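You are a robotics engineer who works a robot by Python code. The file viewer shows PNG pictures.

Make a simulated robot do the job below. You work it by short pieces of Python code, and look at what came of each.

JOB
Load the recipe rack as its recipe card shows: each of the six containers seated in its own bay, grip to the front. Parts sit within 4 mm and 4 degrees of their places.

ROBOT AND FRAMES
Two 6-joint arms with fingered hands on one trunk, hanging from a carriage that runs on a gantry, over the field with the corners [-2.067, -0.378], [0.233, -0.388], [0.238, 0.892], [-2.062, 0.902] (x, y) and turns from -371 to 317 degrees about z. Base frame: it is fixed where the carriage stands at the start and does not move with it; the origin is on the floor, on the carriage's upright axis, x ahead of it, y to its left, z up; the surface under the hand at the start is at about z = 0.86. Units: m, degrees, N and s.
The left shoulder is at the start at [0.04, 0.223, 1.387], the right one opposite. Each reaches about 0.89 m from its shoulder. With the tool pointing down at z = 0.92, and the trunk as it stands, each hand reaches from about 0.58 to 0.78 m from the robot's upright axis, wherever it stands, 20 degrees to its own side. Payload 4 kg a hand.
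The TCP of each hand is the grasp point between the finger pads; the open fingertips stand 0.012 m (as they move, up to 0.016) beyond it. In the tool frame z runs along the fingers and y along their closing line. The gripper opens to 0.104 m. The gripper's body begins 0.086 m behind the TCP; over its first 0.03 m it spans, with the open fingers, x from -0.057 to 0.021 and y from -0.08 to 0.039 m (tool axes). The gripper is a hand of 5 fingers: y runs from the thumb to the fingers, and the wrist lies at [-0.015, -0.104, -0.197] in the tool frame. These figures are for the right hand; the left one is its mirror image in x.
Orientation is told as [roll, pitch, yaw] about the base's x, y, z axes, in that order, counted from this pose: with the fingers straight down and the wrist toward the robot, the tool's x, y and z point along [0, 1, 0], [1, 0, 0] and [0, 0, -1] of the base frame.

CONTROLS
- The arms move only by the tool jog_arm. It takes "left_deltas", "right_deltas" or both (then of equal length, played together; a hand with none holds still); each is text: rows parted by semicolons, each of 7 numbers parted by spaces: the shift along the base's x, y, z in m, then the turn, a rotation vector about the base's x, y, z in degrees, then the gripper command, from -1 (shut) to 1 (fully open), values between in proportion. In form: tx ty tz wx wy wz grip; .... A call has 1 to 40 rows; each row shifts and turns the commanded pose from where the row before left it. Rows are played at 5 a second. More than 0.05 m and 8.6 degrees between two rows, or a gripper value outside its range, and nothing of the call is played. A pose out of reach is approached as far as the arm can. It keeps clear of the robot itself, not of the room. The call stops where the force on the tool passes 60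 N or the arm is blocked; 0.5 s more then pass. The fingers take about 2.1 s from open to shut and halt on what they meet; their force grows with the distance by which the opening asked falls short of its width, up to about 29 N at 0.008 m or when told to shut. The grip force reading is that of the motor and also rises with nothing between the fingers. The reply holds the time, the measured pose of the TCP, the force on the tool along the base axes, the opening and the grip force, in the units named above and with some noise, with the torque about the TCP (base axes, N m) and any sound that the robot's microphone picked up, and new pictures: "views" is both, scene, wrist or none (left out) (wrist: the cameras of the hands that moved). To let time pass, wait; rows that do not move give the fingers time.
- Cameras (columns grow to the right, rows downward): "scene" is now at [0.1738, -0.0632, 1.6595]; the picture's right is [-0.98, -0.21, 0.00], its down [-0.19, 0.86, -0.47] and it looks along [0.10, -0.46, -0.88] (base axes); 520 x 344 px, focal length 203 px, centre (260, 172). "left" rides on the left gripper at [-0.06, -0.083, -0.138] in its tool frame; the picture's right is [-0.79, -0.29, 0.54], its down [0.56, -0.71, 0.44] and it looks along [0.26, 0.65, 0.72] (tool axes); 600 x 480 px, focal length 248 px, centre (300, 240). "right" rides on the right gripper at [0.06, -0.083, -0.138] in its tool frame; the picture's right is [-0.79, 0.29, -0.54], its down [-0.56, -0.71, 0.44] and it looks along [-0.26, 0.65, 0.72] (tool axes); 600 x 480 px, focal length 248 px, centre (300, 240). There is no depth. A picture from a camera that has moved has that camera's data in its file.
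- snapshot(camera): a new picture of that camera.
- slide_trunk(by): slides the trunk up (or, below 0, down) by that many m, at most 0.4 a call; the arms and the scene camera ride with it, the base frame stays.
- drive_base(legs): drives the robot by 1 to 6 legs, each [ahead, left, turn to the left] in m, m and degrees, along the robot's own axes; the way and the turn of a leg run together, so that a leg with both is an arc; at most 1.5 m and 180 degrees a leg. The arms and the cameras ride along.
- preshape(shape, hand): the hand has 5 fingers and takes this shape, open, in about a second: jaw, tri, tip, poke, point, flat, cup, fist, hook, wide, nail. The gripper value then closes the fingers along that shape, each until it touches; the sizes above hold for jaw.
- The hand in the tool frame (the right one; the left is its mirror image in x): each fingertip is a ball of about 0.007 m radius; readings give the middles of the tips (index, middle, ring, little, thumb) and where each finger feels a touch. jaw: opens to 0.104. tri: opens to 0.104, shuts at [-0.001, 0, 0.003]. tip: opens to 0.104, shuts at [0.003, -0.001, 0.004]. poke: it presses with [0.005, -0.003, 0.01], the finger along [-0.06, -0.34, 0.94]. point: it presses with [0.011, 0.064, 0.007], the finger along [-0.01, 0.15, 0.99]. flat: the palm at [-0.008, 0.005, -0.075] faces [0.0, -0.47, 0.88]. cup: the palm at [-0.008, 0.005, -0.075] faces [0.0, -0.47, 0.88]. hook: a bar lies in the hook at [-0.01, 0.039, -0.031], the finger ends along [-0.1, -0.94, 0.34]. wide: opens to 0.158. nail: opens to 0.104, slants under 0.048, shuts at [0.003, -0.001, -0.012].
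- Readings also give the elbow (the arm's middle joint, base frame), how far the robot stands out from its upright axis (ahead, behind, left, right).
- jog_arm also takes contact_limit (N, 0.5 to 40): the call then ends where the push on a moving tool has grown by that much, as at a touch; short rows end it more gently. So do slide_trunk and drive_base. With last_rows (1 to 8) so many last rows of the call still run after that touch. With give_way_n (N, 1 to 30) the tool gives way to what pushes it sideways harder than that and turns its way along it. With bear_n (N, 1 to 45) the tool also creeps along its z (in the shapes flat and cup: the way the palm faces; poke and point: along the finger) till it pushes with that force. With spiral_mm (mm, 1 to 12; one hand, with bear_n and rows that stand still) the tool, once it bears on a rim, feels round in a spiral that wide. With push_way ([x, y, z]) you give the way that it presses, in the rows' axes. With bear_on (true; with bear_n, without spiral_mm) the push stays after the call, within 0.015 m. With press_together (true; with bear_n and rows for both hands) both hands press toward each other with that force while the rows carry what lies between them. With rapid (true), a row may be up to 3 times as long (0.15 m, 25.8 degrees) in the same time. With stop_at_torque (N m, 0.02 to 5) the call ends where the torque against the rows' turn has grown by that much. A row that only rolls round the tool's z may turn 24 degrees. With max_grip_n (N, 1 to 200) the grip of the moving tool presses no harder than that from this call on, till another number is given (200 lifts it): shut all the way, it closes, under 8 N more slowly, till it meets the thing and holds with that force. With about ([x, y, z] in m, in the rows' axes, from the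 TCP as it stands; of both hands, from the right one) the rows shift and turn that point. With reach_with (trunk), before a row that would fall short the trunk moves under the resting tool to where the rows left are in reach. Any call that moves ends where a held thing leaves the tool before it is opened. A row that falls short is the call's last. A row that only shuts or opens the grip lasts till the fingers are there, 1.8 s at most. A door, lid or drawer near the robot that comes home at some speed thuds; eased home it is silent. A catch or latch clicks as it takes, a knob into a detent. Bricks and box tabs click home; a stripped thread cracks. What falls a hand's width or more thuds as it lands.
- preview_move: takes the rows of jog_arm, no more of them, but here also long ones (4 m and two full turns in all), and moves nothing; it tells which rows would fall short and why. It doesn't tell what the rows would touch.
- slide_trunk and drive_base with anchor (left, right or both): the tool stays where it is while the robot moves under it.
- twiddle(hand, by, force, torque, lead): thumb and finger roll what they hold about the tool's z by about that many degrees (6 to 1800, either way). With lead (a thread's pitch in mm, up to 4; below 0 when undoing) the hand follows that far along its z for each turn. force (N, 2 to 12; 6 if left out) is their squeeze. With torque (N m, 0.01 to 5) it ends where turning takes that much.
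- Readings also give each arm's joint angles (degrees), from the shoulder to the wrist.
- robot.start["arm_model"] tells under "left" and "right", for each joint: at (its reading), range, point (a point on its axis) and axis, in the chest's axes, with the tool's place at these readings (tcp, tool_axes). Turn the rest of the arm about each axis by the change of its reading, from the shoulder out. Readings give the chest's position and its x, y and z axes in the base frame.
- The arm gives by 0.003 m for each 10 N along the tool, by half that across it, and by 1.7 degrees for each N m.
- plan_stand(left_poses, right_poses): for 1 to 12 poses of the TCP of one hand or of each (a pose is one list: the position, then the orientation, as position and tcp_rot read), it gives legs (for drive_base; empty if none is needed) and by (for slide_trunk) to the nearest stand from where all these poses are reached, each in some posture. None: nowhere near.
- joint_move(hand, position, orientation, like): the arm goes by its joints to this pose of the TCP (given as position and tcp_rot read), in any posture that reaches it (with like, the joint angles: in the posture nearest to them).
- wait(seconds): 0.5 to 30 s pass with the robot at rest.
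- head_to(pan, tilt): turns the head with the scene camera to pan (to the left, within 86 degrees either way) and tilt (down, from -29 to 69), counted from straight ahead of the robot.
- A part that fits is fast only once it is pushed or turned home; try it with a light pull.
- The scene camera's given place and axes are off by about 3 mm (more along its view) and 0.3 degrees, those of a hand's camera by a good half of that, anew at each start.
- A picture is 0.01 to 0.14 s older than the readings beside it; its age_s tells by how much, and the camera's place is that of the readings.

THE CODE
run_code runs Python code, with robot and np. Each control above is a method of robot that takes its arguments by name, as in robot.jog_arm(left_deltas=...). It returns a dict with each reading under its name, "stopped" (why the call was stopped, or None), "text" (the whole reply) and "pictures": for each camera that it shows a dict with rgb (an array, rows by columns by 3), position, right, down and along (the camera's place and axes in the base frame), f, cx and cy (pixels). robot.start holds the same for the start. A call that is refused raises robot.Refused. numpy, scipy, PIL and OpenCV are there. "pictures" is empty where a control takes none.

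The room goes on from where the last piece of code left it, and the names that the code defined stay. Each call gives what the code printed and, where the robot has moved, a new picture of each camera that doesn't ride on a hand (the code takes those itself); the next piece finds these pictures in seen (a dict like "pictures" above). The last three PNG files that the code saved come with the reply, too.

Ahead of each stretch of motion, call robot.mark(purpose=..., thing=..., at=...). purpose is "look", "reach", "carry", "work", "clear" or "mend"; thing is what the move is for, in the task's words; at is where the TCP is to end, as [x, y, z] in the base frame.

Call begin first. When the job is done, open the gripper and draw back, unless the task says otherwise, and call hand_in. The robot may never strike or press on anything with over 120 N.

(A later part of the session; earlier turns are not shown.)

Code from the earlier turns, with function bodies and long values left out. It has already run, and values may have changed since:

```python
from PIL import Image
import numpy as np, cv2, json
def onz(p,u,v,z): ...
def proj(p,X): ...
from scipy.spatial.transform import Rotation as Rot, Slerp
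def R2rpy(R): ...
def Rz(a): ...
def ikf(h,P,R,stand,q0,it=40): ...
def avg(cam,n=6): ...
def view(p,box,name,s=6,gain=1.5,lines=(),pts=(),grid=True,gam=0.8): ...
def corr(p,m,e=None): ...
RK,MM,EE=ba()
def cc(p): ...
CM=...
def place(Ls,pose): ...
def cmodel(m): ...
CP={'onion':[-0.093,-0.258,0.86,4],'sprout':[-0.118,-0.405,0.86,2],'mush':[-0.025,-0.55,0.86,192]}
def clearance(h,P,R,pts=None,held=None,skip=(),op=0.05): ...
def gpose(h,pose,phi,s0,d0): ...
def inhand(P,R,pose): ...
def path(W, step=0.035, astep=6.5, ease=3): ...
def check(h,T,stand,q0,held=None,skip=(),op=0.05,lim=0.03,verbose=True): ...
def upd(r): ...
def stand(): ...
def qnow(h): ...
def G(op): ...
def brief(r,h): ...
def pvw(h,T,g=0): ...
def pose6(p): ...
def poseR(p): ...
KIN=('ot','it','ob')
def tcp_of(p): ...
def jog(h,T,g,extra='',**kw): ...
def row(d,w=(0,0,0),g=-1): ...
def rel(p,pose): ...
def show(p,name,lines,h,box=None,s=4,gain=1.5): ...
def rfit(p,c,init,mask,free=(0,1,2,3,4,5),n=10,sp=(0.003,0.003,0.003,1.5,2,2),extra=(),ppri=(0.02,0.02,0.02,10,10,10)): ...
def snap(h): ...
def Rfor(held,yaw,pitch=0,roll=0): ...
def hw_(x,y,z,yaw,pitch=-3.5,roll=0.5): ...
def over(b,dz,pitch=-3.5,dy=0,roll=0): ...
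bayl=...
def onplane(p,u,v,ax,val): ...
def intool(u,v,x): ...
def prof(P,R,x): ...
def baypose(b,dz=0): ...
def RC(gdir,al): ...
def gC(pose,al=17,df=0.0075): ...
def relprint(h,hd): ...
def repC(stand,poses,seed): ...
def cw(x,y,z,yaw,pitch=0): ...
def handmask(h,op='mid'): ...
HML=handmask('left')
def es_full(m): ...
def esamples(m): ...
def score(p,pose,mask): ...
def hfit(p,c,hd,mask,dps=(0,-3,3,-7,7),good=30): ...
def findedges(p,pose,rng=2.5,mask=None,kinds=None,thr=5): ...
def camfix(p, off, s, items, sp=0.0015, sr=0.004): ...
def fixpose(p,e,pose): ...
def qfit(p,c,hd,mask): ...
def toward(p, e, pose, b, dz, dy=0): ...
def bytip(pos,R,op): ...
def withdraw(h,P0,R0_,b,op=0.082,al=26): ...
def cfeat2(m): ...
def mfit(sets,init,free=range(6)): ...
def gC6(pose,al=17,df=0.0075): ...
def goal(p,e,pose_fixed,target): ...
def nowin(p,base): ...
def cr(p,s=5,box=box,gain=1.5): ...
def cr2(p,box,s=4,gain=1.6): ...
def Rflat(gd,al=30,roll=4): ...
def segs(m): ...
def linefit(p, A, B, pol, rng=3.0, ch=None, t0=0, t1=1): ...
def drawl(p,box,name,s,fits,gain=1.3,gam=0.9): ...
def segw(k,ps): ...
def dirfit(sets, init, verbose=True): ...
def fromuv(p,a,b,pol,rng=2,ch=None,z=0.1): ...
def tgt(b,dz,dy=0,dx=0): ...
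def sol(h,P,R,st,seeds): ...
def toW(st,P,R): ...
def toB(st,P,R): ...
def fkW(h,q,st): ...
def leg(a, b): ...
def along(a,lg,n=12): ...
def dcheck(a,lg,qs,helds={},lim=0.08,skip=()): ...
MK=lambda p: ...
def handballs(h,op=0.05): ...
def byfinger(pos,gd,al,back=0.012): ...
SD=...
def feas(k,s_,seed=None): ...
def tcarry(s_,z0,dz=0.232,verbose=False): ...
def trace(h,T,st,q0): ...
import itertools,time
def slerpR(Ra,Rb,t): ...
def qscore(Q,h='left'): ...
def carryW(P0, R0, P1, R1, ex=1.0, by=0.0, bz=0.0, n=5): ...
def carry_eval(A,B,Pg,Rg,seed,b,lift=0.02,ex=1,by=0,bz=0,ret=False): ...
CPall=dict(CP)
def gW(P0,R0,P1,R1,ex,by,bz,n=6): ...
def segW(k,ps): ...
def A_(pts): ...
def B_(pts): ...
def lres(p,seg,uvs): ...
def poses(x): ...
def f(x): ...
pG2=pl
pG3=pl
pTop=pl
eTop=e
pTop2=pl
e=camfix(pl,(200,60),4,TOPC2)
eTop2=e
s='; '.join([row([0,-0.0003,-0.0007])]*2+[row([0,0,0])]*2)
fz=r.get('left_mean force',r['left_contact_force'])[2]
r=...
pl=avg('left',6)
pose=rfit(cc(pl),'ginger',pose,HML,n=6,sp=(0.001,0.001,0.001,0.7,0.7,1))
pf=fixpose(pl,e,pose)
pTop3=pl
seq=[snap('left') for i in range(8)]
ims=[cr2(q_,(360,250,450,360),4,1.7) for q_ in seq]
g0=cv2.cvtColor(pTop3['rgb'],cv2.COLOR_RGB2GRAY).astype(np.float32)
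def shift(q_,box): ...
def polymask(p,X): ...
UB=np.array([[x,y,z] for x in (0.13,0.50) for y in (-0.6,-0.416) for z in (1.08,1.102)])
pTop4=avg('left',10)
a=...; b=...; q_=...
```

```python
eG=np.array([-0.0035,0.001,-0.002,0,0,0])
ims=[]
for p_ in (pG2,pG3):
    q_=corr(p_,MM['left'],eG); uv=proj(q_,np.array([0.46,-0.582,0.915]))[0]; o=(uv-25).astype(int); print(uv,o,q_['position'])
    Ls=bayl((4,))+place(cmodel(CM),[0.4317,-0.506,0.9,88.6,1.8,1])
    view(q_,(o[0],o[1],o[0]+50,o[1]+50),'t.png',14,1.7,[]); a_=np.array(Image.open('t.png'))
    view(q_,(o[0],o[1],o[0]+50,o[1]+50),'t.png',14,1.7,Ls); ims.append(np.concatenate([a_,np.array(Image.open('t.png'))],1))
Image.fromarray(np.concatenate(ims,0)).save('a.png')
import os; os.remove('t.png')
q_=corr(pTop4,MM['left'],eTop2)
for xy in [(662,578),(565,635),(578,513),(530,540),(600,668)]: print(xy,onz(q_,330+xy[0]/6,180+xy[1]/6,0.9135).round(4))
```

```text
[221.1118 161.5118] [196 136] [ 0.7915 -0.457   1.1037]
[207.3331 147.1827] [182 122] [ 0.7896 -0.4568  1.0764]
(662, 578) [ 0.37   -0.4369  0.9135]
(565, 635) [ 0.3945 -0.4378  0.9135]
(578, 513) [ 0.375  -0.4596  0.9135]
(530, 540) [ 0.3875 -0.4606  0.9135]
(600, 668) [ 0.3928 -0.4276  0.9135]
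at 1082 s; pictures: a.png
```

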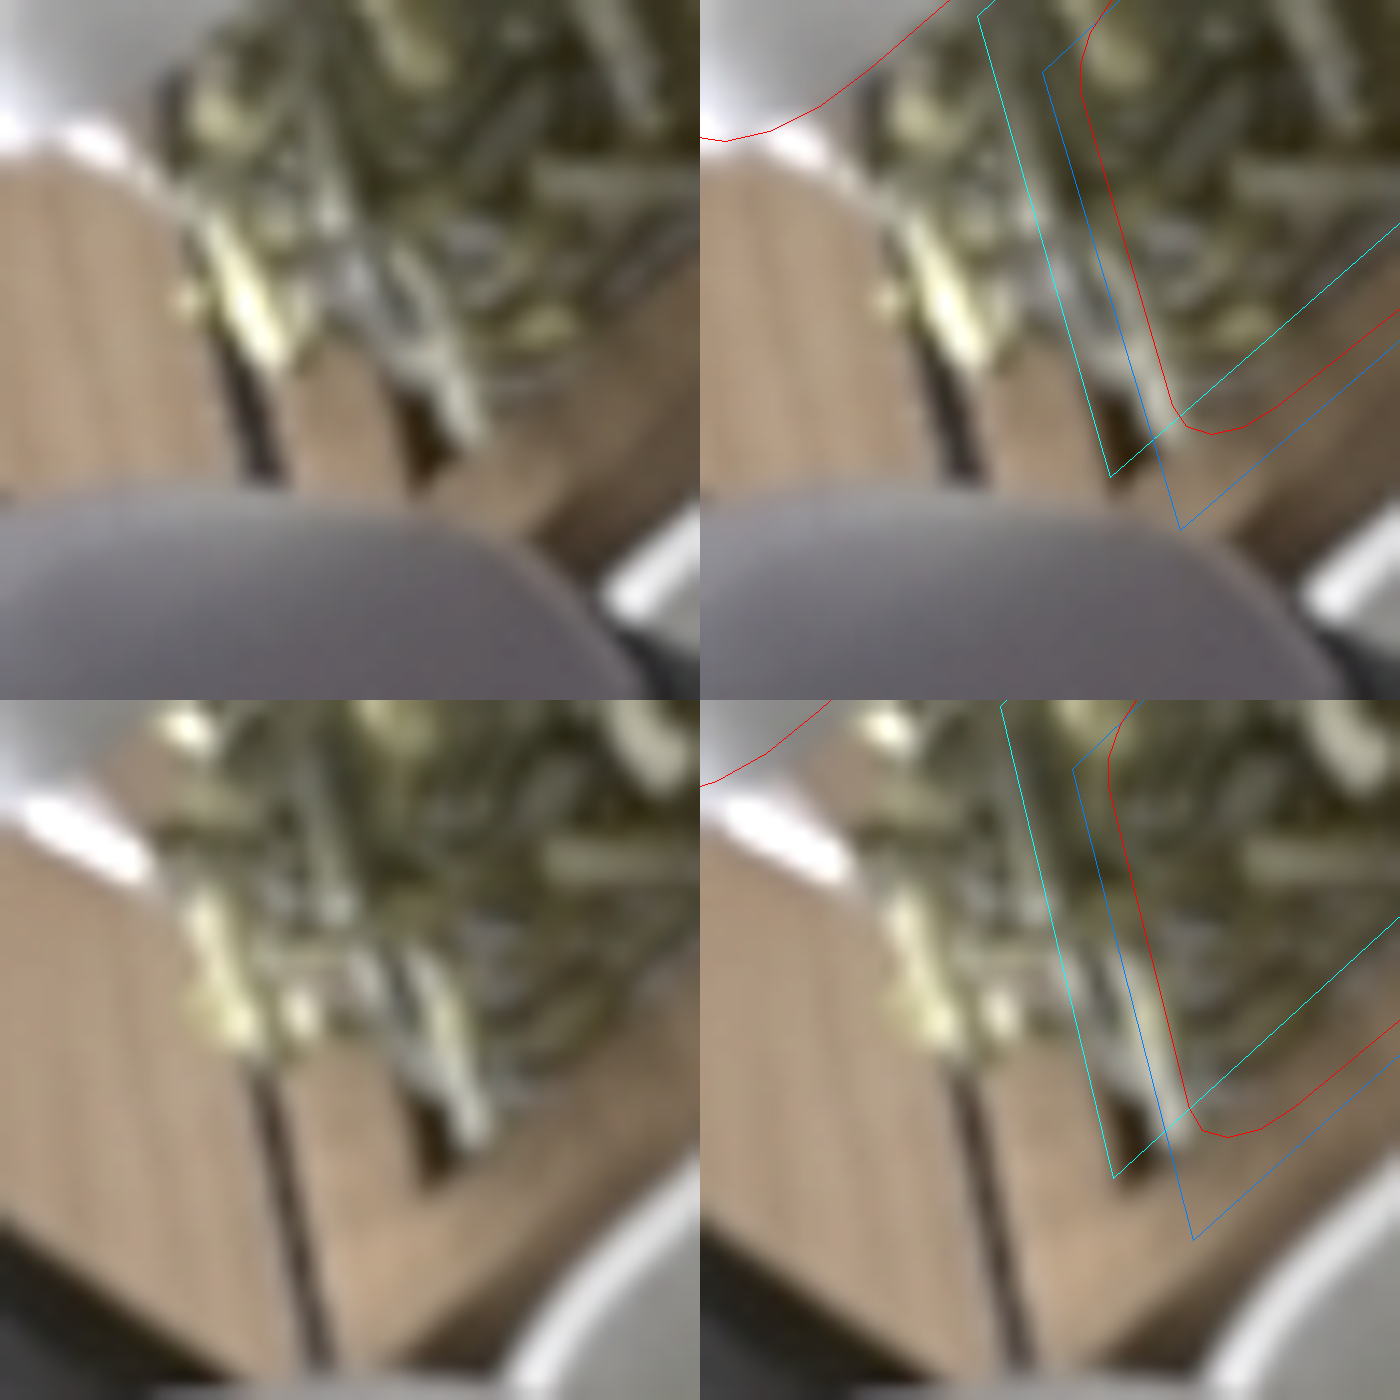

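```python
E=CP['empty']; print(E)
def clampR(pose,al,df,roll):
    P,R,wd=gC(pose,al,df); ax=Rz(pose[3])[:,0]; Rr=Rot.from_rotvec(ax*np.radians(-roll)).as_matrix(); piv=P+0.003*R[:,2]; return piv+Rr@(P-piv),Rr@R
GR={'side75':gpose('left',E,75,-0.028,0.006),'side85':gpose('left',E,85,-0.028,0.006),'clamp':clampR(E,-11,0.018,11)}
seeds={'side75':[-3,60,0,73,76,-42,-7],'side85':[-3,60,0,73,76,-42,-7],'clamp':[5,60,0,68,90,-80,-100]}
for k,(P,R) in GR.items():
    o=[]
    for x,y,h,z in itertools.product((0.19,0.22),(-0.14,-0.10,-0.06,-0.02,0.02),(-86,-92,-98,-104,-110),(1.34,1.39)):
        q,e_,pts,m=ikf('left',P,R,[x,y,h,z],seeds[k],it=15)
        if e_<1e-3: o.append((round(qscore(q[None])),x,y,h,z,q.round().astype(int).tolist(),round(float(pts[:,0].max()),3)))
    print(k,P.round(3))
    for a in sorted(o,reverse=True)[:8]: print('   ',a)
    held=inhand(P,R,E); o=[]
    for x,y,h in itertools.product((-0.06,0.0,0.06,0.12),(0.06,0.12,0.18,0.24),(-85,-95,-105,-115)):
        Q=[]
        for pp in (over(2,0.0,0,0),over(2,0.034,0,0.07)):
            q,e_,pts,m=ikf('left',*pp,[x,y,h,1.62],SD['E2'] if k!='clamp' else SD['G1'],it=15); Q.append(q)
            if e_>1e-3: break
        else: o.append((round(qscore(np.array(Q))),x,y,h,np.round(Q).astype(int).tolist()))
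    for a in sorted(o,reverse=True)[:6]: print('      ',a)
```

```text
[0.648, -0.6404, 0.86, -0.8]
side75 [ 0.748 -0.642  0.928]
    (47, 0.22, -0.1, -86, 1.34, [26, 37, 0, 72, 57, -68, -13], 0.815)
    (47, 0.19, -0.1, -86, 1.34, [30, 38, 0, 64, 59, -68, -19], 0.815)
    (46, 0.22, -0.1, -86, 1.39, [27, 34, 0, 63, 56, -63, -20], 0.815)
    (46, 0.22, -0.14, -86, 1.39, [16, 39, 0, 75, 61, -62, -15], 0.815)
    (45, 0.19, -0.14, -86, 1.39, [20, 40, 0, 67, 64, -62, -20], 0.815)
    (44, 0.22, -0.06, -86, 1.34, [36, 32, 0, 59, 52, -68, -19], 0.815)
    (43, 0.22, -0.06, -92, 1.34, [25, 42, 0, 67, 60, -65, -13], 0.815)
    (42, 0.22, -0.06, -92, 1.39, [28, 39, 0, 57, 60, -60, -21], 0.815)
       (18, -0.06, 0.24, -105, [[22, 17, 0, 69, -23, -85, 105], [9, 20, 0, 92, -20, -97, 104]])
       (18, -0.06, 0.12, -95, [[10, 6, 0, 88, -32, -88, 98], [0, 6, 0, 107, -32, -96, 94]])
       (18, -0.06, 0.06, -95, [[0, 6, 0, 100, -32, -90, 97], [-10, 7, 0, 117, -32, -96, 95]])
       (17, 0.0, 0.24, -105, [[23, 10, 0, 69, -30, -87, 107], [12, 10, 0, 91, -30, -98, 102]])
       (17, -0.06, 0.24, -95, [[32, 5, 0, 55, -34, -77, 102], [20, 6, 0, 81, -32, -89, 95]])
       (17, -0.06, 0.18, -95, [[21, 5, 0, 74, -33, -84, 99], [10, 6, 0, 95, -32, -93, 94]])
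side85 [ 0.748 -0.642  0.928]
    (48, 0.19, -0.1, -86, 1.34, [25, 36, 0, 73, 47, -67, -15], 0.782)
    (46, 0.22, -0.02, -92, 1.34, [33, 35, 0, 61, 43, -64, -16], 0.782)
    (46, 0.22, -0.1, -86, 1.34, [23, 34, 0, 79, 44, -68, -11], 0.782)
    (46, 0.22, -0.14, -86, 1.39, [13, 36, 0, 81, 47, -61, -11], 0.782)
    (45, 0.22, -0.06, -92, 1.34, [22, 40, 0, 74, 48, -64, -9], 0.782)
    (45, 0.22, -0.14, -86, 1.34, [13, 40, 0, 88, 48, -65, -5], 0.782)
    (45, 0.19, -0.1, -86, 1.39, [26, 33, 0, 64, 47, -61, -21], 0.782)
    (45, 0.19, -0.14, -86, 1.39, [16, 38, 0, 76, 51, -60, -15], 0.782)
       (17, -0.06, 0.24, -95, [[40, 5, 0, 43, -34, -82, 98], [26, 6, 0, 74, -32, -96, 90]])
       (14, -0.06, 0.18, -95, [[27, 5, 0, 66, -33, -90, 93], [16, 6, 0, 89, -32, -101, 88]])
       (12, -0.06, 0.24, -105, [[29, 16, 0, 60, -23, -90, 99], [16, 19, 0, 86, -19, -103, 97]])
       (11, -0.06, 0.12, -95, [[16, 6, 0, 82, -32, -95, 91], [6, 6, 0, 102, -32, -104, 87]])
       (10, 0.06, 0.24, -105, [[32, 3, 0, 58, -34, -94, 103], [20, 2, 0, 83, -36, -105, 97]])
       (10, 0.0, 0.24, -95, [[40, -1, 0, 44, -38, -85, 101], [26, -2, 0, 73, -39, -97, 91]])
clamp [ 0.749 -0.641  0.926]
    (32, 0.22, -0.14, -98, 1.39, [12, 52, 0, 70, 78, -83, -103], 0.814)
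    (30, 0.19, -0.1, -104, 1.39, [19, 55, 0, 51, 80, -84, -113], 0.814)
    (29, 0.22, -0.1, -104, 1.39, [12, 56, 0, 62, 83, -81, -106], 0.814)
    (29, 0.19, -0.14, -98, 1.39, [17, 52, 0, 61, 77, -86, -109], 0.814)
    (28, 0.22, -0.06, -104, 1.39, [31, 49, 0, 43, 69, -86, -114], 0.814)
    (27, 0.22, -0.1, -98, 1.39, [26, 45, 0, 56, 68, -88, -109], 0.814)
    (27, 0.19, -0.14, -98, 1.34, [14, 58, 0, 70, 83, -87, -103], 0.814)
    (26, 0.22, -0.02, -110, 1.34, [31, 56, 0, 41, 74, -88, -113], 0.814)
       (35, 0.0, 0.24, -115, [[6, 36, 0, 88, 16, -75, 23], [-12, 48, 0, 109, 22, -78, 39]])
       (34, -0.06, 0.24, -105, [[20, 27, 0, 75, 11, -72, 7], [5, 35, 0, 99, 17, -81, 17]])
       (32, -0.06, 0.18, -105, [[7, 31, 0, 92, 14, -76, 14], [-9, 42, 0, 112, 20, -79, 28]])
       (29, 0.0, 0.24, -105, [[21, 19, 0, 78, 3, -76, 9], [9, 24, 0, 100, 7, -86, 14]])
       (28, -0.06, 0.12, -95, [[10, 18, 0, 96, 5, -80, 3], [-2, 24, 0, 115, 9, -87, 10]])
       (27, 0.06, 0.24, -115, [[10, 27, 0, 89, 7, -79, 22], [-2, 32, 0, 109, 10, -88, 30]])
at 1082 s; pictures: none, as the robot has not moved
```

```python
Pe,Re=GR['side75']; held=inhand(Pe,Re,E); CPall['empty']=list(E); CP.pop('empty')
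def mind(h,P,R,pts,hd,op=0.03):
    cl=clearance(h,P,R,pts,hd,(),op); k=min(cl,key=cl.get); return cl[k],k
def planE(A,B,ret,dxr=0.0):
    qp,e_,_,_=ikf('left',Pe,Re,A,seeds['side75'],it=20)
    if e_>1e-3: return None
    Pr=Pe+[dxr,ret,0.035]; Q1,mg,er,_=trace('left',[(Pe+(Pr-Pe)*t,Re) for t in np.linspace(0,1,6)],A,qp)
    if er>1e-3: return None
    qr=Q1[-1]; A2=A[:3]+[B[3]]; lg=leg(A2,B); dm=(9,None)
    for s_ in along(A2,lg,9)[1:]:
        P,R=fkW('left',qr,s_); dm=min(dm,mind('left',P,R,None,held),key=lambda a:a[0])
    P0,R0=fkW('left',qr,B); P1,R1=over(2,0.036,0,0.19); P2,R2=over(2,0.034,0,0.07)
    T=path(carryW(P0,R0,P1,R1,1.3,0,0,5)+[(P2,R2)],step=0.04,astep=8,ease=1)+[over(2,0,0,0)]
    Q2,mg,er,_=trace('left',T,B,qr)
    if er>1e-3: return None
    da=min([mind('left',P,R,None,held) for P,R in T[:-5]],key=lambda a:a[0])
    return round(min(qscore(Q1),qscore(Q2))),round(qscore(Q1)),round(qscore(Q2)),round(float(dm[0]),3),dm[1],round(float(da[0]),3),da[1],P0.round(2).tolist(),Q2.min(0).round().tolist(),Q2.max(0).round().tolist()
t0=time.time(); out=[]
for A in ([0.22,0.0,-97,1.385],[0.22,-0.03,-92,1.385],[0.22,0.04,-102,1.37]):
    for B in ([-0.03,0.24,-102,1.62],[0.0,0.28,-105,1.62],[-0.06,0.28,-100,1.62],[0.04,0.28,-110,1.62],[0.0,0.32,-105,1.62]):
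        for ret in (0.16,0.22):
            r_=planE(A,B,ret)
            if r_: out.append((r_,A,B,ret))
for o in sorted(out,key=lambda o:-o[0][3])[:16]: print(o)
print(time.time()-t0); CP['empty']=list(E)
```

```text
((15, 15, 15, -0.001, ('cont', 'ginger'), 0.019, ('cont', 'tomato'), [0.41, -0.24, 1.2], [-25.0, 10.0, 0.0, 38.0, -33.0, -99.0, 3.0], [42.0, 70.0, 0.0, 112.0, 81.0, -32.0, 111.0]), [0.22, -0.03, -92, 1.385], [0.0, 0.32, -105, 1.62], 0.16)
((15, 15, 15, -0.003, ('cont', 'ginger'), 0.018, ('cont', 'tomato'), [0.4, -0.24, 1.2], [-26.0, 10.0, 0.0, 47.0, -31.0, -97.0, 3.0], [36.0, 70.0, 0.0, 113.0, 81.0, -31.0, 105.0]), [0.22, -0.03, -92, 1.385], [-0.06, 0.28, -100, 1.62], 0.16)
((-5, 6, -5, -0.011, ('cont', 'ginger'), 0.024, ('cont', 'tomato'), [0.46, -0.27, 1.2], [-45.0, 10.0, 0.0, 56.0, -31.0, -101.0, 2.0], [31.0, 84.0, 0.0, 116.0, 93.0, -10.0, 108.0]), [0.22, 0.0, -97, 1.385], [0.0, 0.28, -105, 1.62], 0.16)
((2, 6, 2, -0.011, ('cont', 'ginger'), 0.028, ('cont', 'tomato'), [0.44, -0.23, 1.2], [-38.0, 10.0, 0.0, 47.0, -31.0, -97.0, 2.0], [36.0, 81.0, 0.0, 113.0, 93.0, -17.0, 105.0]), [0.22, 0.0, -97, 1.385], [-0.06, 0.28, -100, 1.62], 0.16)
((4, 6, 4, -0.011, ('cont', 'ginger'), 0.029, ('cont', 'tomato'), [0.46, -0.23, 1.2], [-36.0, 10.0, 0.0, 38.0, -33.0, -99.0, 2.0], [42.0, 81.0, 0.0, 112.0, 93.0, -19.0, 111.0]), [0.22, 0.0, -97, 1.385], [0.0, 0.32, -105, 1.62], 0.16)
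((14, 15, 14, -0.015, ('cont', 'ginger'), 0.013, ('cont', 'tomato'), [0.41, -0.28, 1.2], [-30.0, 10.0, 0.0, 56.0, -31.0, -101.0, 3.0], [31.0, 71.0, 0.0, 117.0, 81.0, -29.0, 108.0]), [0.22, -0.03, -92, 1.385], [0.0, 0.28, -105, 1.62], 0.16)
((11, 15, 11, -0.023, ('cont', 'ginger'), 0.01, ('cont', 'tomato'), [0.41, -0.3, 1.2], [-34.0, 10.0, 0.0, 65.0, -30.0, -100.0, 3.0], [26.0, 72.0, 0.0, 119.0, 81.0, -26.0, 105.0]), [0.22, -0.03, -92, 1.385], [-0.03, 0.24, -102, 1.62], 0.16)
((10, 15, 10, -0.026, ('cont', 'ginger'), 0.005, ('cont', 'tomato'), [0.4, -0.31, 1.2], [-34.0, 9.0, 0.0, 62.0, -32.0, -105.0, 3.0], [27.0, 72.0, 0.0, 119.0, 81.0, -26.0, 111.0]), [0.22, -0.03, -92, 1.385], [0.04, 0.28, -110, 1.62], 0.16)
2.3120791912078857
at 1082 s; pictures: none, as the robot has not moved
```

```python
CP.pop('empty')
def planE(A,B,ret=0.03,ex=1.3,dy=0.19,full=False):
    qp,e_,_,_=ikf('left',Pe,Re,A,seeds['side75'],it=20)
    if e_>1e-3: return None
    qr,e_,_,_=ikf('left',Pe+[0,ret,0.035],Re,A,qp,it=20)
    if e_>1e-3: return None
    A2=A[:3]+[B[3]]; lg=leg(A2,B); dm=(9,None); SS=along(A2,lg,9)
    if max(s_[0] for s_ in SS)>0.232: return None
    for s_ in SS[1:]:
        P,R=fkW('left',qr,s_); dm=min(dm,mind('left',P,R,None,held),key=lambda a:a[0])
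    if dm[0]<0.012: return None
    P0,R0=fkW('left',qr,B); P1,R1=over(2,0.036,0,dy); P2,R2=over(2,0.034,0,0.07)
    T=path(carryW(P0,R0,P1,R1,ex,0,0,5)+[(P2,R2)],step=0.04,astep=8,ease=1)+[over(2,0,0,0)]
    Q2,mg,er,_=trace('left',T,B,qr)
    if er>1e-3: return None
    da=min([mind('left',P,R,None,held) for P,R in T[:-5]],key=lambda a:a[0])
    return round(min(qscore(np.array([qp,qr])),qscore(Q2))),round(float(dm[0]),3),dm[1][1],round(float(da[0]),3),da[1][1],P0.round(2).tolist(),qp.round().tolist(),Q2.min(0).round().tolist(),Q2.max(0).round().tolist()
t0=time.time(); out=[]
for A in ([0.22,-0.04,-97,1.385],[0.22,-0.07,-100,1.385],[0.22,-0.02,-102,1.385],[0.22,-0.10,-94,1.385],[0.22,-0.05,-105,1.385],[0.22,-0.10,-100,1.385]):
    for B in ([0.0,0.28,-100,1.62],[0.0,0.24,-96,1.62],[0.04,0.28,-103,1.62],[0.08,0.3,-110,1.62],[-0.04,0.24,-92,1.62],[0.04,0.24,-100,1.62],[0.0,0.32,-100,1.62]):
        r_=planE(A,B)
        if r_: out.append((r_,A,B))
for o in sorted(out,key=lambda o:-o[0][0])[:16]: print(o)
print(time.time()-t0); CP['empty']=list(E)
```

```text
((0, 0.019, 'wall', 0.037, 'upboard', [0.6, -0.19, 1.2], [-1.0, 60.0, 0.0, 68.0, 85.0, -44.0, -12.0], [-40.0, -1.0, 0.0, 51.0, -39.0, -92.0, -5.0], [35.0, 80.0, 0.0, 113.0, 101.0, -15.0, 103.0]), [0.22, -0.05, -105, 1.385], [-0.04, 0.24, -92, 1.62])
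((-8, 0.019, 'ginger', 0.033, 'upboard', [0.61, -0.23, 1.2], [-1.0, 60.0, 0.0, 68.0, 85.0, -44.0, -12.0], [-47.0, -3.0, 0.0, 57.0, -42.0, -95.0, -5.0], [32.0, 85.0, 0.0, 116.0, 101.0, -7.0, 105.0]), [0.22, -0.05, -105, 1.385], [0.0, 0.24, -96, 1.62])
2.8894670009613037
at 1082 s; pictures: none, as the robot has not moved
```

```python
CP.pop('empty')
def planH(A,B,phi=70,ret=0.12,lift=0.045,ex=1.0,full=False):
    global held
    Pe,Re=gpose('left',E,phi,-0.028,0.006); held=inhand(Pe,Re,E)
    qp,e_,_,_=ikf('left',Pe,Re,A,seeds['side75'],it=20)
    if e_>1e-3: return None
    Pr=Pe+[0,ret,lift]; Q1,mg,er,_=trace('left',[(Pe+(Pr-Pe)*t,Re) for t in np.linspace(0,1,4)],A,qp)
    if er>1e-3: return None
    qr=Q1[-1]; A2=A[:3]+[B[3]]; lg=leg(A2,B); dm=(9,None); SS=along(A2,lg,13)
    if max(s_[0] for s_ in SS)>0.232: return None
    for s_ in SS[1:]:
        P,R=fkW('left',qr,s_); cl={k:v for k,v in clearance('left',P,R,None,held,(),0.03).items() if k[1]!='wall'}; k=min(cl,key=cl.get); dm=min(dm,(cl[k],k),key=lambda a:a[0])
    P0,R0=fkW('left',qr,B); dz=(P0+R0@held[0])[2]-baypose(2)[2]; P1,R1=over(2,dz-0.005,0,0.09); P2,R2=over(2,0.036,0,0.07)
    T=path(carryW(P0,R0,P1,R1,ex,0,0,5)+[(P2,R2)],step=0.03,astep=8,ease=1)+[over(2,0,0,0)]
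    Q2,mg,er,_=trace('left',T,B,qr)
    if er>1e-3: return None
    da=min([mind('left',P,R,None,held) for P,R in T[:-3]],key=lambda a:a[0])
    return round(min(qscore(Q1),qscore(Q2))),round(qscore(Q1)),round(float(dm[0]),3),dm[1][1],round(float(da[0]),3),da[1][1],P0.round(2).tolist(),qp.round().astype(int).tolist(),Q2.min(0).round().astype(int).tolist(),Q2.max(0).round().astype(int).tolist()
t0=time.time(); out=[]
for A in ([0.22,-0.04,-90,1.335],[0.22,-0.08,-88,1.335],[0.22,0.0,-94,1.335]):
    for B in ([-0.03,0.20,-98,1.622],[-0.03,0.24,-98,1.622],[0.0,0.24,-103,1.622],[-0.06,0.2,-93,1.622],[-0.06,0.26,-98,1.622]):
        for phi in (68,75):
            r_=planH(A,B,phi)
            if r_: out.append((r_,A,B,phi))
for o in sorted(out,key=lambda o:-o[0][0])[:14]: print(o)
print(time.time()-t0); CP['empty']=list(E)
```

```text
((19, 20, 0.031, 'ginger', 0.023, 'tomato', [0.4, -0.29, 1.26], [40, 37, 0, 48, 62, -68, -22], [-11, 8, 0, 58, -33, -95, -1], [29, 66, 0, 110, 87, -43, 108]), [0.22, -0.04, -90, 1.335], [-0.06, 0.26, -98, 1.622], 68)
((17, 20, 0.031, 'ginger', 0.023, 'tomato', [0.43, -0.31, 1.26], [40, 37, 0, 48, 62, -68, -22], [-12, 5, 0, 65, -36, -96, -1], [25, 67, 0, 113, 87, -42, 108]), [0.22, -0.04, -90, 1.335], [-0.03, 0.24, -98, 1.622], 68)
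((16, 20, 0.031, 'ginger', 0.023, 'tomato', [0.43, -0.35, 1.26], [40, 37, 0, 48, 62, -68, -22], [-18, 5, 0, 76, -35, -98, -1], [18, 69, 0, 117, 87, -38, 107]), [0.22, -0.04, -90, 1.335], [-0.03, 0.2, -98, 1.622], 68)
((15, 20, 0.031, 'ginger', 0.023, 'tomato', [0.41, -0.35, 1.26], [40, 37, 0, 48, 62, -68, -22], [-17, 7, 0, 70, -34, -100, -1], [21, 69, 0, 115, 87, -39, 111]), [0.22, -0.04, -90, 1.335], [0.0, 0.24, -103, 1.622], 68)
((15, 20, 0.031, 'ginger', 0.023, 'tomato', [0.44, -0.31, 1.26], [40, 37, 0, 48, 62, -68, -22], [-13, 3, 0, 70, -36, -94, -1], [22, 67, 0, 114, 87, -42, 104]), [0.22, -0.04, -90, 1.335], [-0.06, 0.2, -93, 1.622], 68)
((15, 20, 0.031, 'ginger', 0.023, 'tomato', [0.44, -0.31, 1.26], [35, 36, 0, 58, 55, -67, -18], [-9, 3, 0, 65, -35, -100, 5], [26, 65, 0, 113, 77, -48, 99]), [0.22, -0.04, -90, 1.335], [-0.06, 0.2, -93, 1.622], 75)
((15, 20, 0.031, 'ginger', 0.023, 'tomato', [0.4, -0.29, 1.26], [35, 36, 0, 58, 55, -67, -18], [-7, 8, 0, 52, -32, -100, 5], [34, 65, 0, 109, 77, -49, 104]), [0.22, -0.04, -90, 1.335], [-0.06, 0.26, -98, 1.622], 75)
((15, 19, 0.031, 'ginger', 0.023, 'tomato', [0.48, -0.31, 1.26], [42, 38, 0, 45, 55, -64, -23], [-9, 3, 0, 65, -35, -100, 4], [26, 66, 0, 111, 78, -47, 99]), [0.22, 0.0, -94, 1.335], [-0.06, 0.2, -93, 1.622], 75)
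((15, 19, 0.031, 'ginger', 0.023, 'tomato', [0.43, -0.3, 1.26], [42, 38, 0, 45, 55, -64, -23], [-7, 8, 0, 52, -32, -100, 4], [34, 66, 0, 107, 78, -47, 104]), [0.22, 0.0, -94, 1.335], [-0.06, 0.26, -98, 1.622], 75)
((13, 20, 0.031, 'ginger', 0.023, 'tomato', [0.43, -0.31, 1.26], [35, 36, 0, 58, 55, -67, -18], [-9, 5, 0, 60, -34, -102, 5], [30, 65, 0, 111, 77, -48, 104]), [0.22, -0.04, -90, 1.335], [-0.03, 0.24, -98, 1.622], 75)
((13, 19, 0.031, 'ginger', 0.023, 'tomato', [0.46, -0.32, 1.26], [42, 38, 0, 45, 55, -64, -23], [-9, 5, 0, 60, -34, -102, 4], [30, 66, 0, 110, 78, -47, 104]), [0.22, 0.0, -94, 1.335], [-0.03, 0.24, -98, 1.622], 75)
((11, 20, 0.031, 'ginger', 0.023, 'tomato', [0.43, -0.35, 1.26], [35, 36, 0, 58, 55, -67, -18], [-12, 5, 0, 72, -34, -104, 5], [22, 66, 0, 116, 77, -46, 102]), [0.22, -0.04, -90, 1.335], [-0.03, 0.2, -98, 1.622], 75)
((11, 11, 0.031, 'ginger', 0.023, 'tomato', [0.41, -0.29, 1.26], [27, 38, 0, 69, 57, -68, -13], [-18, 5, 0, 60, -34, -102, 8], [30, 74, 0, 114, 82, -39, 104]), [0.22, -0.08, -88, 1.335], [-0.03, 0.24, -98, 1.622], 75)
((11, 11, 0.031, 'ginger', 0.023, 'tomato', [0.43, -0.29, 1.26], [27, 38, 0, 69, 57, -68, -13], [-18, 3, 0, 65, -35, -100, 8], [26, 74, 0, 116, 82, -39, 99]), [0.22, -0.08, -88, 1.335], [-0.06, 0.2, -93, 1.622], 75)
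6.403831720352173
at 1082 s; pictures: none, as the robot has not moved
```

```python
Pe,Re=gpose('left',E,70,-0.028,0.006)
A=[0.216,-0.04,-90,1.335]; st=stand(); qL=np.array(qnow('left')); P,R=tcp_of(pTop4)
Ppre=Pe+[-0.012,0.018,0.06]; qpre,e_,pts,m=ikf('left',Ppre,Re,A,seeds['side75']); print(qpre.round(),Ppre)
P1,R1=fkW('left',qpre,st); print(P1,R2rpy(R1))
W=[(P,R),(P+[0,0,0.025],R),(P+[0.006,-0.002,0.052],slerpR(R,R1,0.1)),(P+(P1-P)*np.array([0.55,0.45,0.8]),slerpR(R,R1,0.6)),(P1,R1)]
T=path(W,step=0.024,astep=5,ease=3); Q=check('left',T,st,qL,op=0.069,lim=0.06); print(qscore(Q))
print([round(float(clearance('left',p_,r_,None,None,(),0.069)[('hand','ginger')]),3) for p_,r_ in T])
pvw('left',T,G(0.06))
A2=A[:3]+[st[3]]; lg=leg(st,A2); print(lg); dcheck(st,lg,{'left':Q[-1],'right':qnow('right')},lim=0.1)
for z in (1.5,1.335):
    S=A[:3]+[z]
    for h_,q_ in (('left',Q[-1]),('right',qnow('right'))):
        P_,R_=fkW(h_,q_,S); _,_,pts,_=ikf(h_,P_,R_,S,q_); cl=clearance(h_,P_,R_,pts,None,(),0.055); print(z,h_,P_.round(3),sorted([(round(float(v),3),k) for k,v in cl.items()])[:4])
Pz=np.array(qnow('left')); _,_,pts,_=ikf('left',Pe,Re,A,qpre); cl=clearance('left',Pe,Re,pts,None,(),0.055); print(sorted([(round(float(v),3),k) for k,v in cl.items()])[:6])
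```

```text
[ 31.  43.   0.  70.  63. -73.  -8.] [ 0.736  -0.6238  0.9883]
[ 0.539  -0.4987  1.2722] [ -19.9997   -0.0007 -103.9619]
n 12 margin 34 err 0.0001 qmin [  9.  14.   0.  70.  -1. -81.  -8.] qmax [ 31.  43.   0. 104.  63. -72.  14.] maxstep 11.0 
    {('hand', 'upboard'): (0.042, 0), ('hand', 'ginger'): (-0.018, 0), ('hand', 'card'): (0.04, 12), ('hand', 'postLb'): (0.044, 12)}
25.65741977944854
[-0.018, -0.012, -0.001, 0.016, 0.038, 0.053, 0.063, 0.072, 0.082, 0.093, 0.101, 0.106, 0.109]
  PV: every row is in reach
[0.22140656664001407, 0.07638945468138893, 13.162107650005751]
  drive left {('hand', 'postLb'): (0.031, 2), ('hand', 'card'): (0.029, 1), ('wrist', 'wall'): (-0.001, 11), ('fore', 'wall'): (0.002, 11), ('hand', 'window'): (0.048, 11), ('hand', 'wall'): (0.033, 11)}
  drive right {}
  base path x max 0.216
1.5 left [ 0.736 -0.624  1.153] [(-0.001, ('wrist', 'wall')), (0.002, ('fore', 'wall')), (0.033, ('hand', 'wall')), (0.055, ('hand', 'window'))]
1.5 right [-0.132 -0.411  1.132] [(0.195, ('cam', 'upboard')), (0.209, ('cam', 'tomato')), (0.212, ('cam', 'postR')), (0.213, ('hand', 'upboard'))]
1.335 left [ 0.736 -0.624  0.988] [(-0.001, ('wrist', 'wall')), (0.002, ('fore', 'wall')), (0.033, ('hand', 'wall')), (0.038, ('hand', 'empty'))]
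1.335 right [-0.132 -0.411  0.967] [(0.13, ('hand', 'parts')), (0.141, ('fore', 'table')), (0.145, ('elbow', 'table')), (0.158, ('hand', 'table'))]
[(-0.013, ('wrist', 'wall')), (-0.01, ('fore', 'wall')), (0.002, ('hand', 'empty')), (0.021, ('hand', 'wall')), (0.037, ('hand', 'window')), (0.051, ('hand', 'table'))]
at 1087 s; pictures: scene
```

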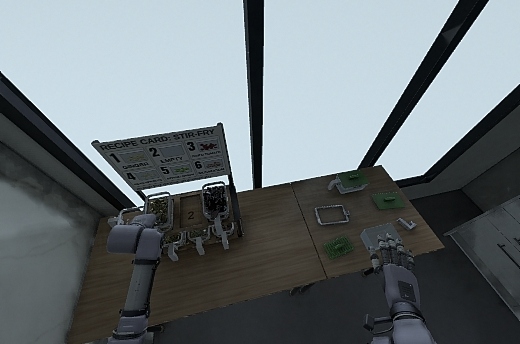

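```python
Pe,Re=gpose('left',E,79,-0.028,0.006)
qp,_,pts,_=ikf('left',Pe,Re,A,qpre); cl=clearance('left',Pe,Re,pts,None,(),0.055); print(qp.round(),sorted([(round(float(v),3),k) for k,v in cl.items()])[:6])
Ppre=Pe+[-0.018,0.035,0.06]; qpre,e_,pts,m=ikf('left',Ppre,Re,A,seeds['side75']); print(qpre.round(),Ppre)
P1,R1=fkW('left',qpre,st); print(P1,R2rpy(R1))
W=[(P,R),(P+[0,0,0.025],R),(P+[0.006,-0.002,0.052],slerpR(R,R1,0.1)),(P+(P1-P)*np.array([0.55,0.45,0.8]),slerpR(R,R1,0.6)),(P1,R1)]
T=path(W,step=0.022,astep=4.5,ease=3); Q=check('left',T,st,qL,op=0.069,lim=0.06); print(qscore(Q))
pvw('left',T,G(0.06))
dcheck(st,lg,{'left':Q[-1],'right':qnow('right')},lim=0.1)
CP.pop('empty')
for B in ([-0.05,0.25,-98,1.622],[-0.06,0.26,-96,1.622],[-0.06,0.28,-98,1.622]):
    print(B,planH(A,B,79))
CP['empty']=list(E)
```

```text
[ 34.  36.   0.  60.  51. -66. -17.] [(0.002, ('hand', 'empty')), (0.016, ('wrist', 'wall')), (0.019, ('fore', 'wall')), (0.037, ('hand', 'window')), (0.043, ('hand', 'wall')), (0.055, ('hand', 'table'))]
[ 23.  44.   0.  83.  55. -72.  -2.] [ 0.73   -0.6068  0.9883]
[ 0.537  -0.4807  1.2722] [ -11.001     0.0001 -103.966 ]
n 12 margin 34 err 0.0000 qmin [  9.  14.   0.  83.  -1. -81.  -2.] qmax [ 23.  44.   0. 104.  55. -72.  13.] maxstep 9.0 
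    {('hand', 'upboard'): (0.042, 0), ('hand', 'ginger'): (-0.018, 0), ('hand', 'card'): (0.056, 12)}
25.65741977944854
  PV: every row is in reach
  drive left {('hand', 'postLb'): (0.043, 2), ('hand', 'card'): (0.041, 2), ('wrist', 'wall'): (0.034, 11), ('fore', 'wall'): (0.037, 11), ('hand', 'window'): (0.065, 11), ('hand', 'wall'): (0.061, 11)}
  drive right {}
  base path x max 0.216
[-0.05, 0.25, -98, 1.622] (11, 20, 0.031, 'ginger', 0.023, 'tomato', [0.41, -0.3, 1.26], [34, 36, 0, 60, 51, -66, -17], [-6, 7, 0, 52, -32, -104, 8], [34, 65, 0, 109, 71, -51, 102])
[-0.06, 0.26, -96, 1.622] (14, 20, 0.031, 'ginger', 0.023, 'tomato', [0.42, -0.27, 1.26], [34, 36, 0, 60, 51, -66, -17], [-5, 6, 0, 44, -34, -101, 8], [39, 65, 0, 107, 71, -51, 102])
[-0.06, 0.28, -98, 1.622] (14, 20, 0.031, 'ginger', 0.023, 'tomato', [0.4, -0.27, 1.26], [34, 36, 0, 60, 51, -66, -17], [-5, 8, 0, 38, -33, -101, 8], [42, 65, 0, 106, 71, -51, 104])
at 1092 s; pictures: scene
```

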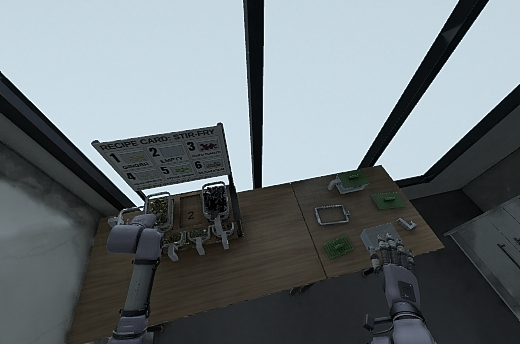

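```python
robot.mark(purpose='clear',thing='ginger container',at=[float(x) for x in T[-1][0].round(3)])
g=np.r_[[G(0.069)]*4,np.linspace(G(0.069),G(0.055),len(T)-5)]
r=jog('left',T,g)
pl=avg('left',4); pUp=pl; Image.fromarray(cr2(pl,(0,0,600,480),2,1.4)).save('b.png')
st=stand(); lg=leg(st,A[:3]+[st[3]])
robot.mark(purpose='reach',thing='empty container',at=[float(x) for x in Pe.round(4)])
r=upd(robot.drive_base(legs=[lg])); brief(r,'left'); st=stand(); print(st)
S=st[:3]+[1.335]; P_,R_=fkW('left',qnow('left'),S); _,_,pts,_=ikf('left',P_,R_,S,qnow('left')); cl=clearance('left',P_,R_,pts,None,(),0.055); print(sorted([(round(float(v),3),k) for k,v in cl.items()])[:4])
if min(cl.values())>0.018 and r['stopped'] is None:
    r=upd(robot.slide_trunk(by=1.335-st[3])); brief(r,'left'); print(stand())
pl=avg('left',8); pc=cc(pl); pE0=pl
pose=rfit(pc,'empty',CP['empty'],HML,free=(0,1,3))
show(pl,'a.png',place(cmodel(CM),pose)+place(cmodel(CM),baypose(4)),'left',box=(0,0,600,480),s=2)
ps=avg('scene',6); Image.fromarray(cr2(ps,(0,80,340,344),4,1.4)).save('c.png')
```

```text
stopped None | t 1095.1 {'position': [0.5372, -0.4783, 1.2702], 'tcp_rot': [-11.0, 0.2, -103.9], 'contact_force': [0.7, 0.6, -0.1], 'wrist_torque': [0.0, 0.01, 0.0], 'opening': 0.0543, 'grip_force': 0.0, 'shape': 'jaw', 'fingertips': [[-0.009, 0.0339, 0.004], [0.0102, 0.0343, 0.0038], [0.0294, 0.0355, 0.0], [0.0501, 0.0348, -0.0114], [0.0005, -0.0337, 0.0032]], 'joint angles': [22.7, 43.7, 0.0, 83.2, 54.8, -71.7, -2.0], "joints allow a turn about the tool's z of": [50.0, -130.0]}
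["left joints allow a turn about the tool's z of: [50.0, -130.0]"]
  at [ 0.5368 -0.4795  1.2697] [ -11.041     0.1727 -103.9179] off [-0.0002  0.0012 -0.0024] [ 0.1771 -0.0027  0.0481]
stopped None | t 1100.1 {'position': [0.7312, -0.6034, 1.2685], 'tcp_rot': [-11.1, 0.1, -90.7], 'contact_force': [0.2, 0.2, 0.4], 'wrist_torque': [0.01, -0.01, 0.02], 'opening': 0.055, 'grip_force': 0.1, 'shape': 'jaw', 'fingertips': [[-0.009, 0.0339, 0.004], [0.0102, 0.0343, 0.0038], [0.0294, 0.0355, 0.0], [0.0501, 0.0348, -0.0114], [0.0004, -0.0352, 0.0037]], 'joint angles': [22.8, 43.6, 0.0, 83.0, 54.7, -71.6, -2.1]}
[0.2147, -0.0389, -89.92551552859256, 1.619]
[(0.035, ('wrist', 'wall')), (0.038, ('fore', 'wall')), (0.038, ('hand', 'empty')), (0.062, ('hand', 'wall'))]
stopped None | t 1104.7 {'position': [0.7305, -0.6032, 0.9853], 'tcp_rot': [-11.1, 0.1, -90.7], 'contact_force': [0.4, 0.7, 0.2], 'wrist_torque': [0.0, -0.04, -0.01], 'opening': 0.055, 'grip_force': 0.1, 'shape': 'jaw', 'fingertips': [[-0.009, 0.0339, 0.004], [0.0102, 0.0343, 0.0038], [0.0294, 0.0355, 0.0], [0.0501, 0.0348, -0.0114], [0.0004, -0.0352, 0.0037]], 'joint angles': [22.8, 43.6, 0.0, 83.1, 54.7, -71.6, -2.1]}
[0.2155, -0.0393, -89.91405639518804, 1.3362]
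  fit empty [ 0.6449 -0.6388  0.86   -0.124   0.      0.    ] score 43
at 1115 s; pictures: scene, b.png, a.png, c.png
```

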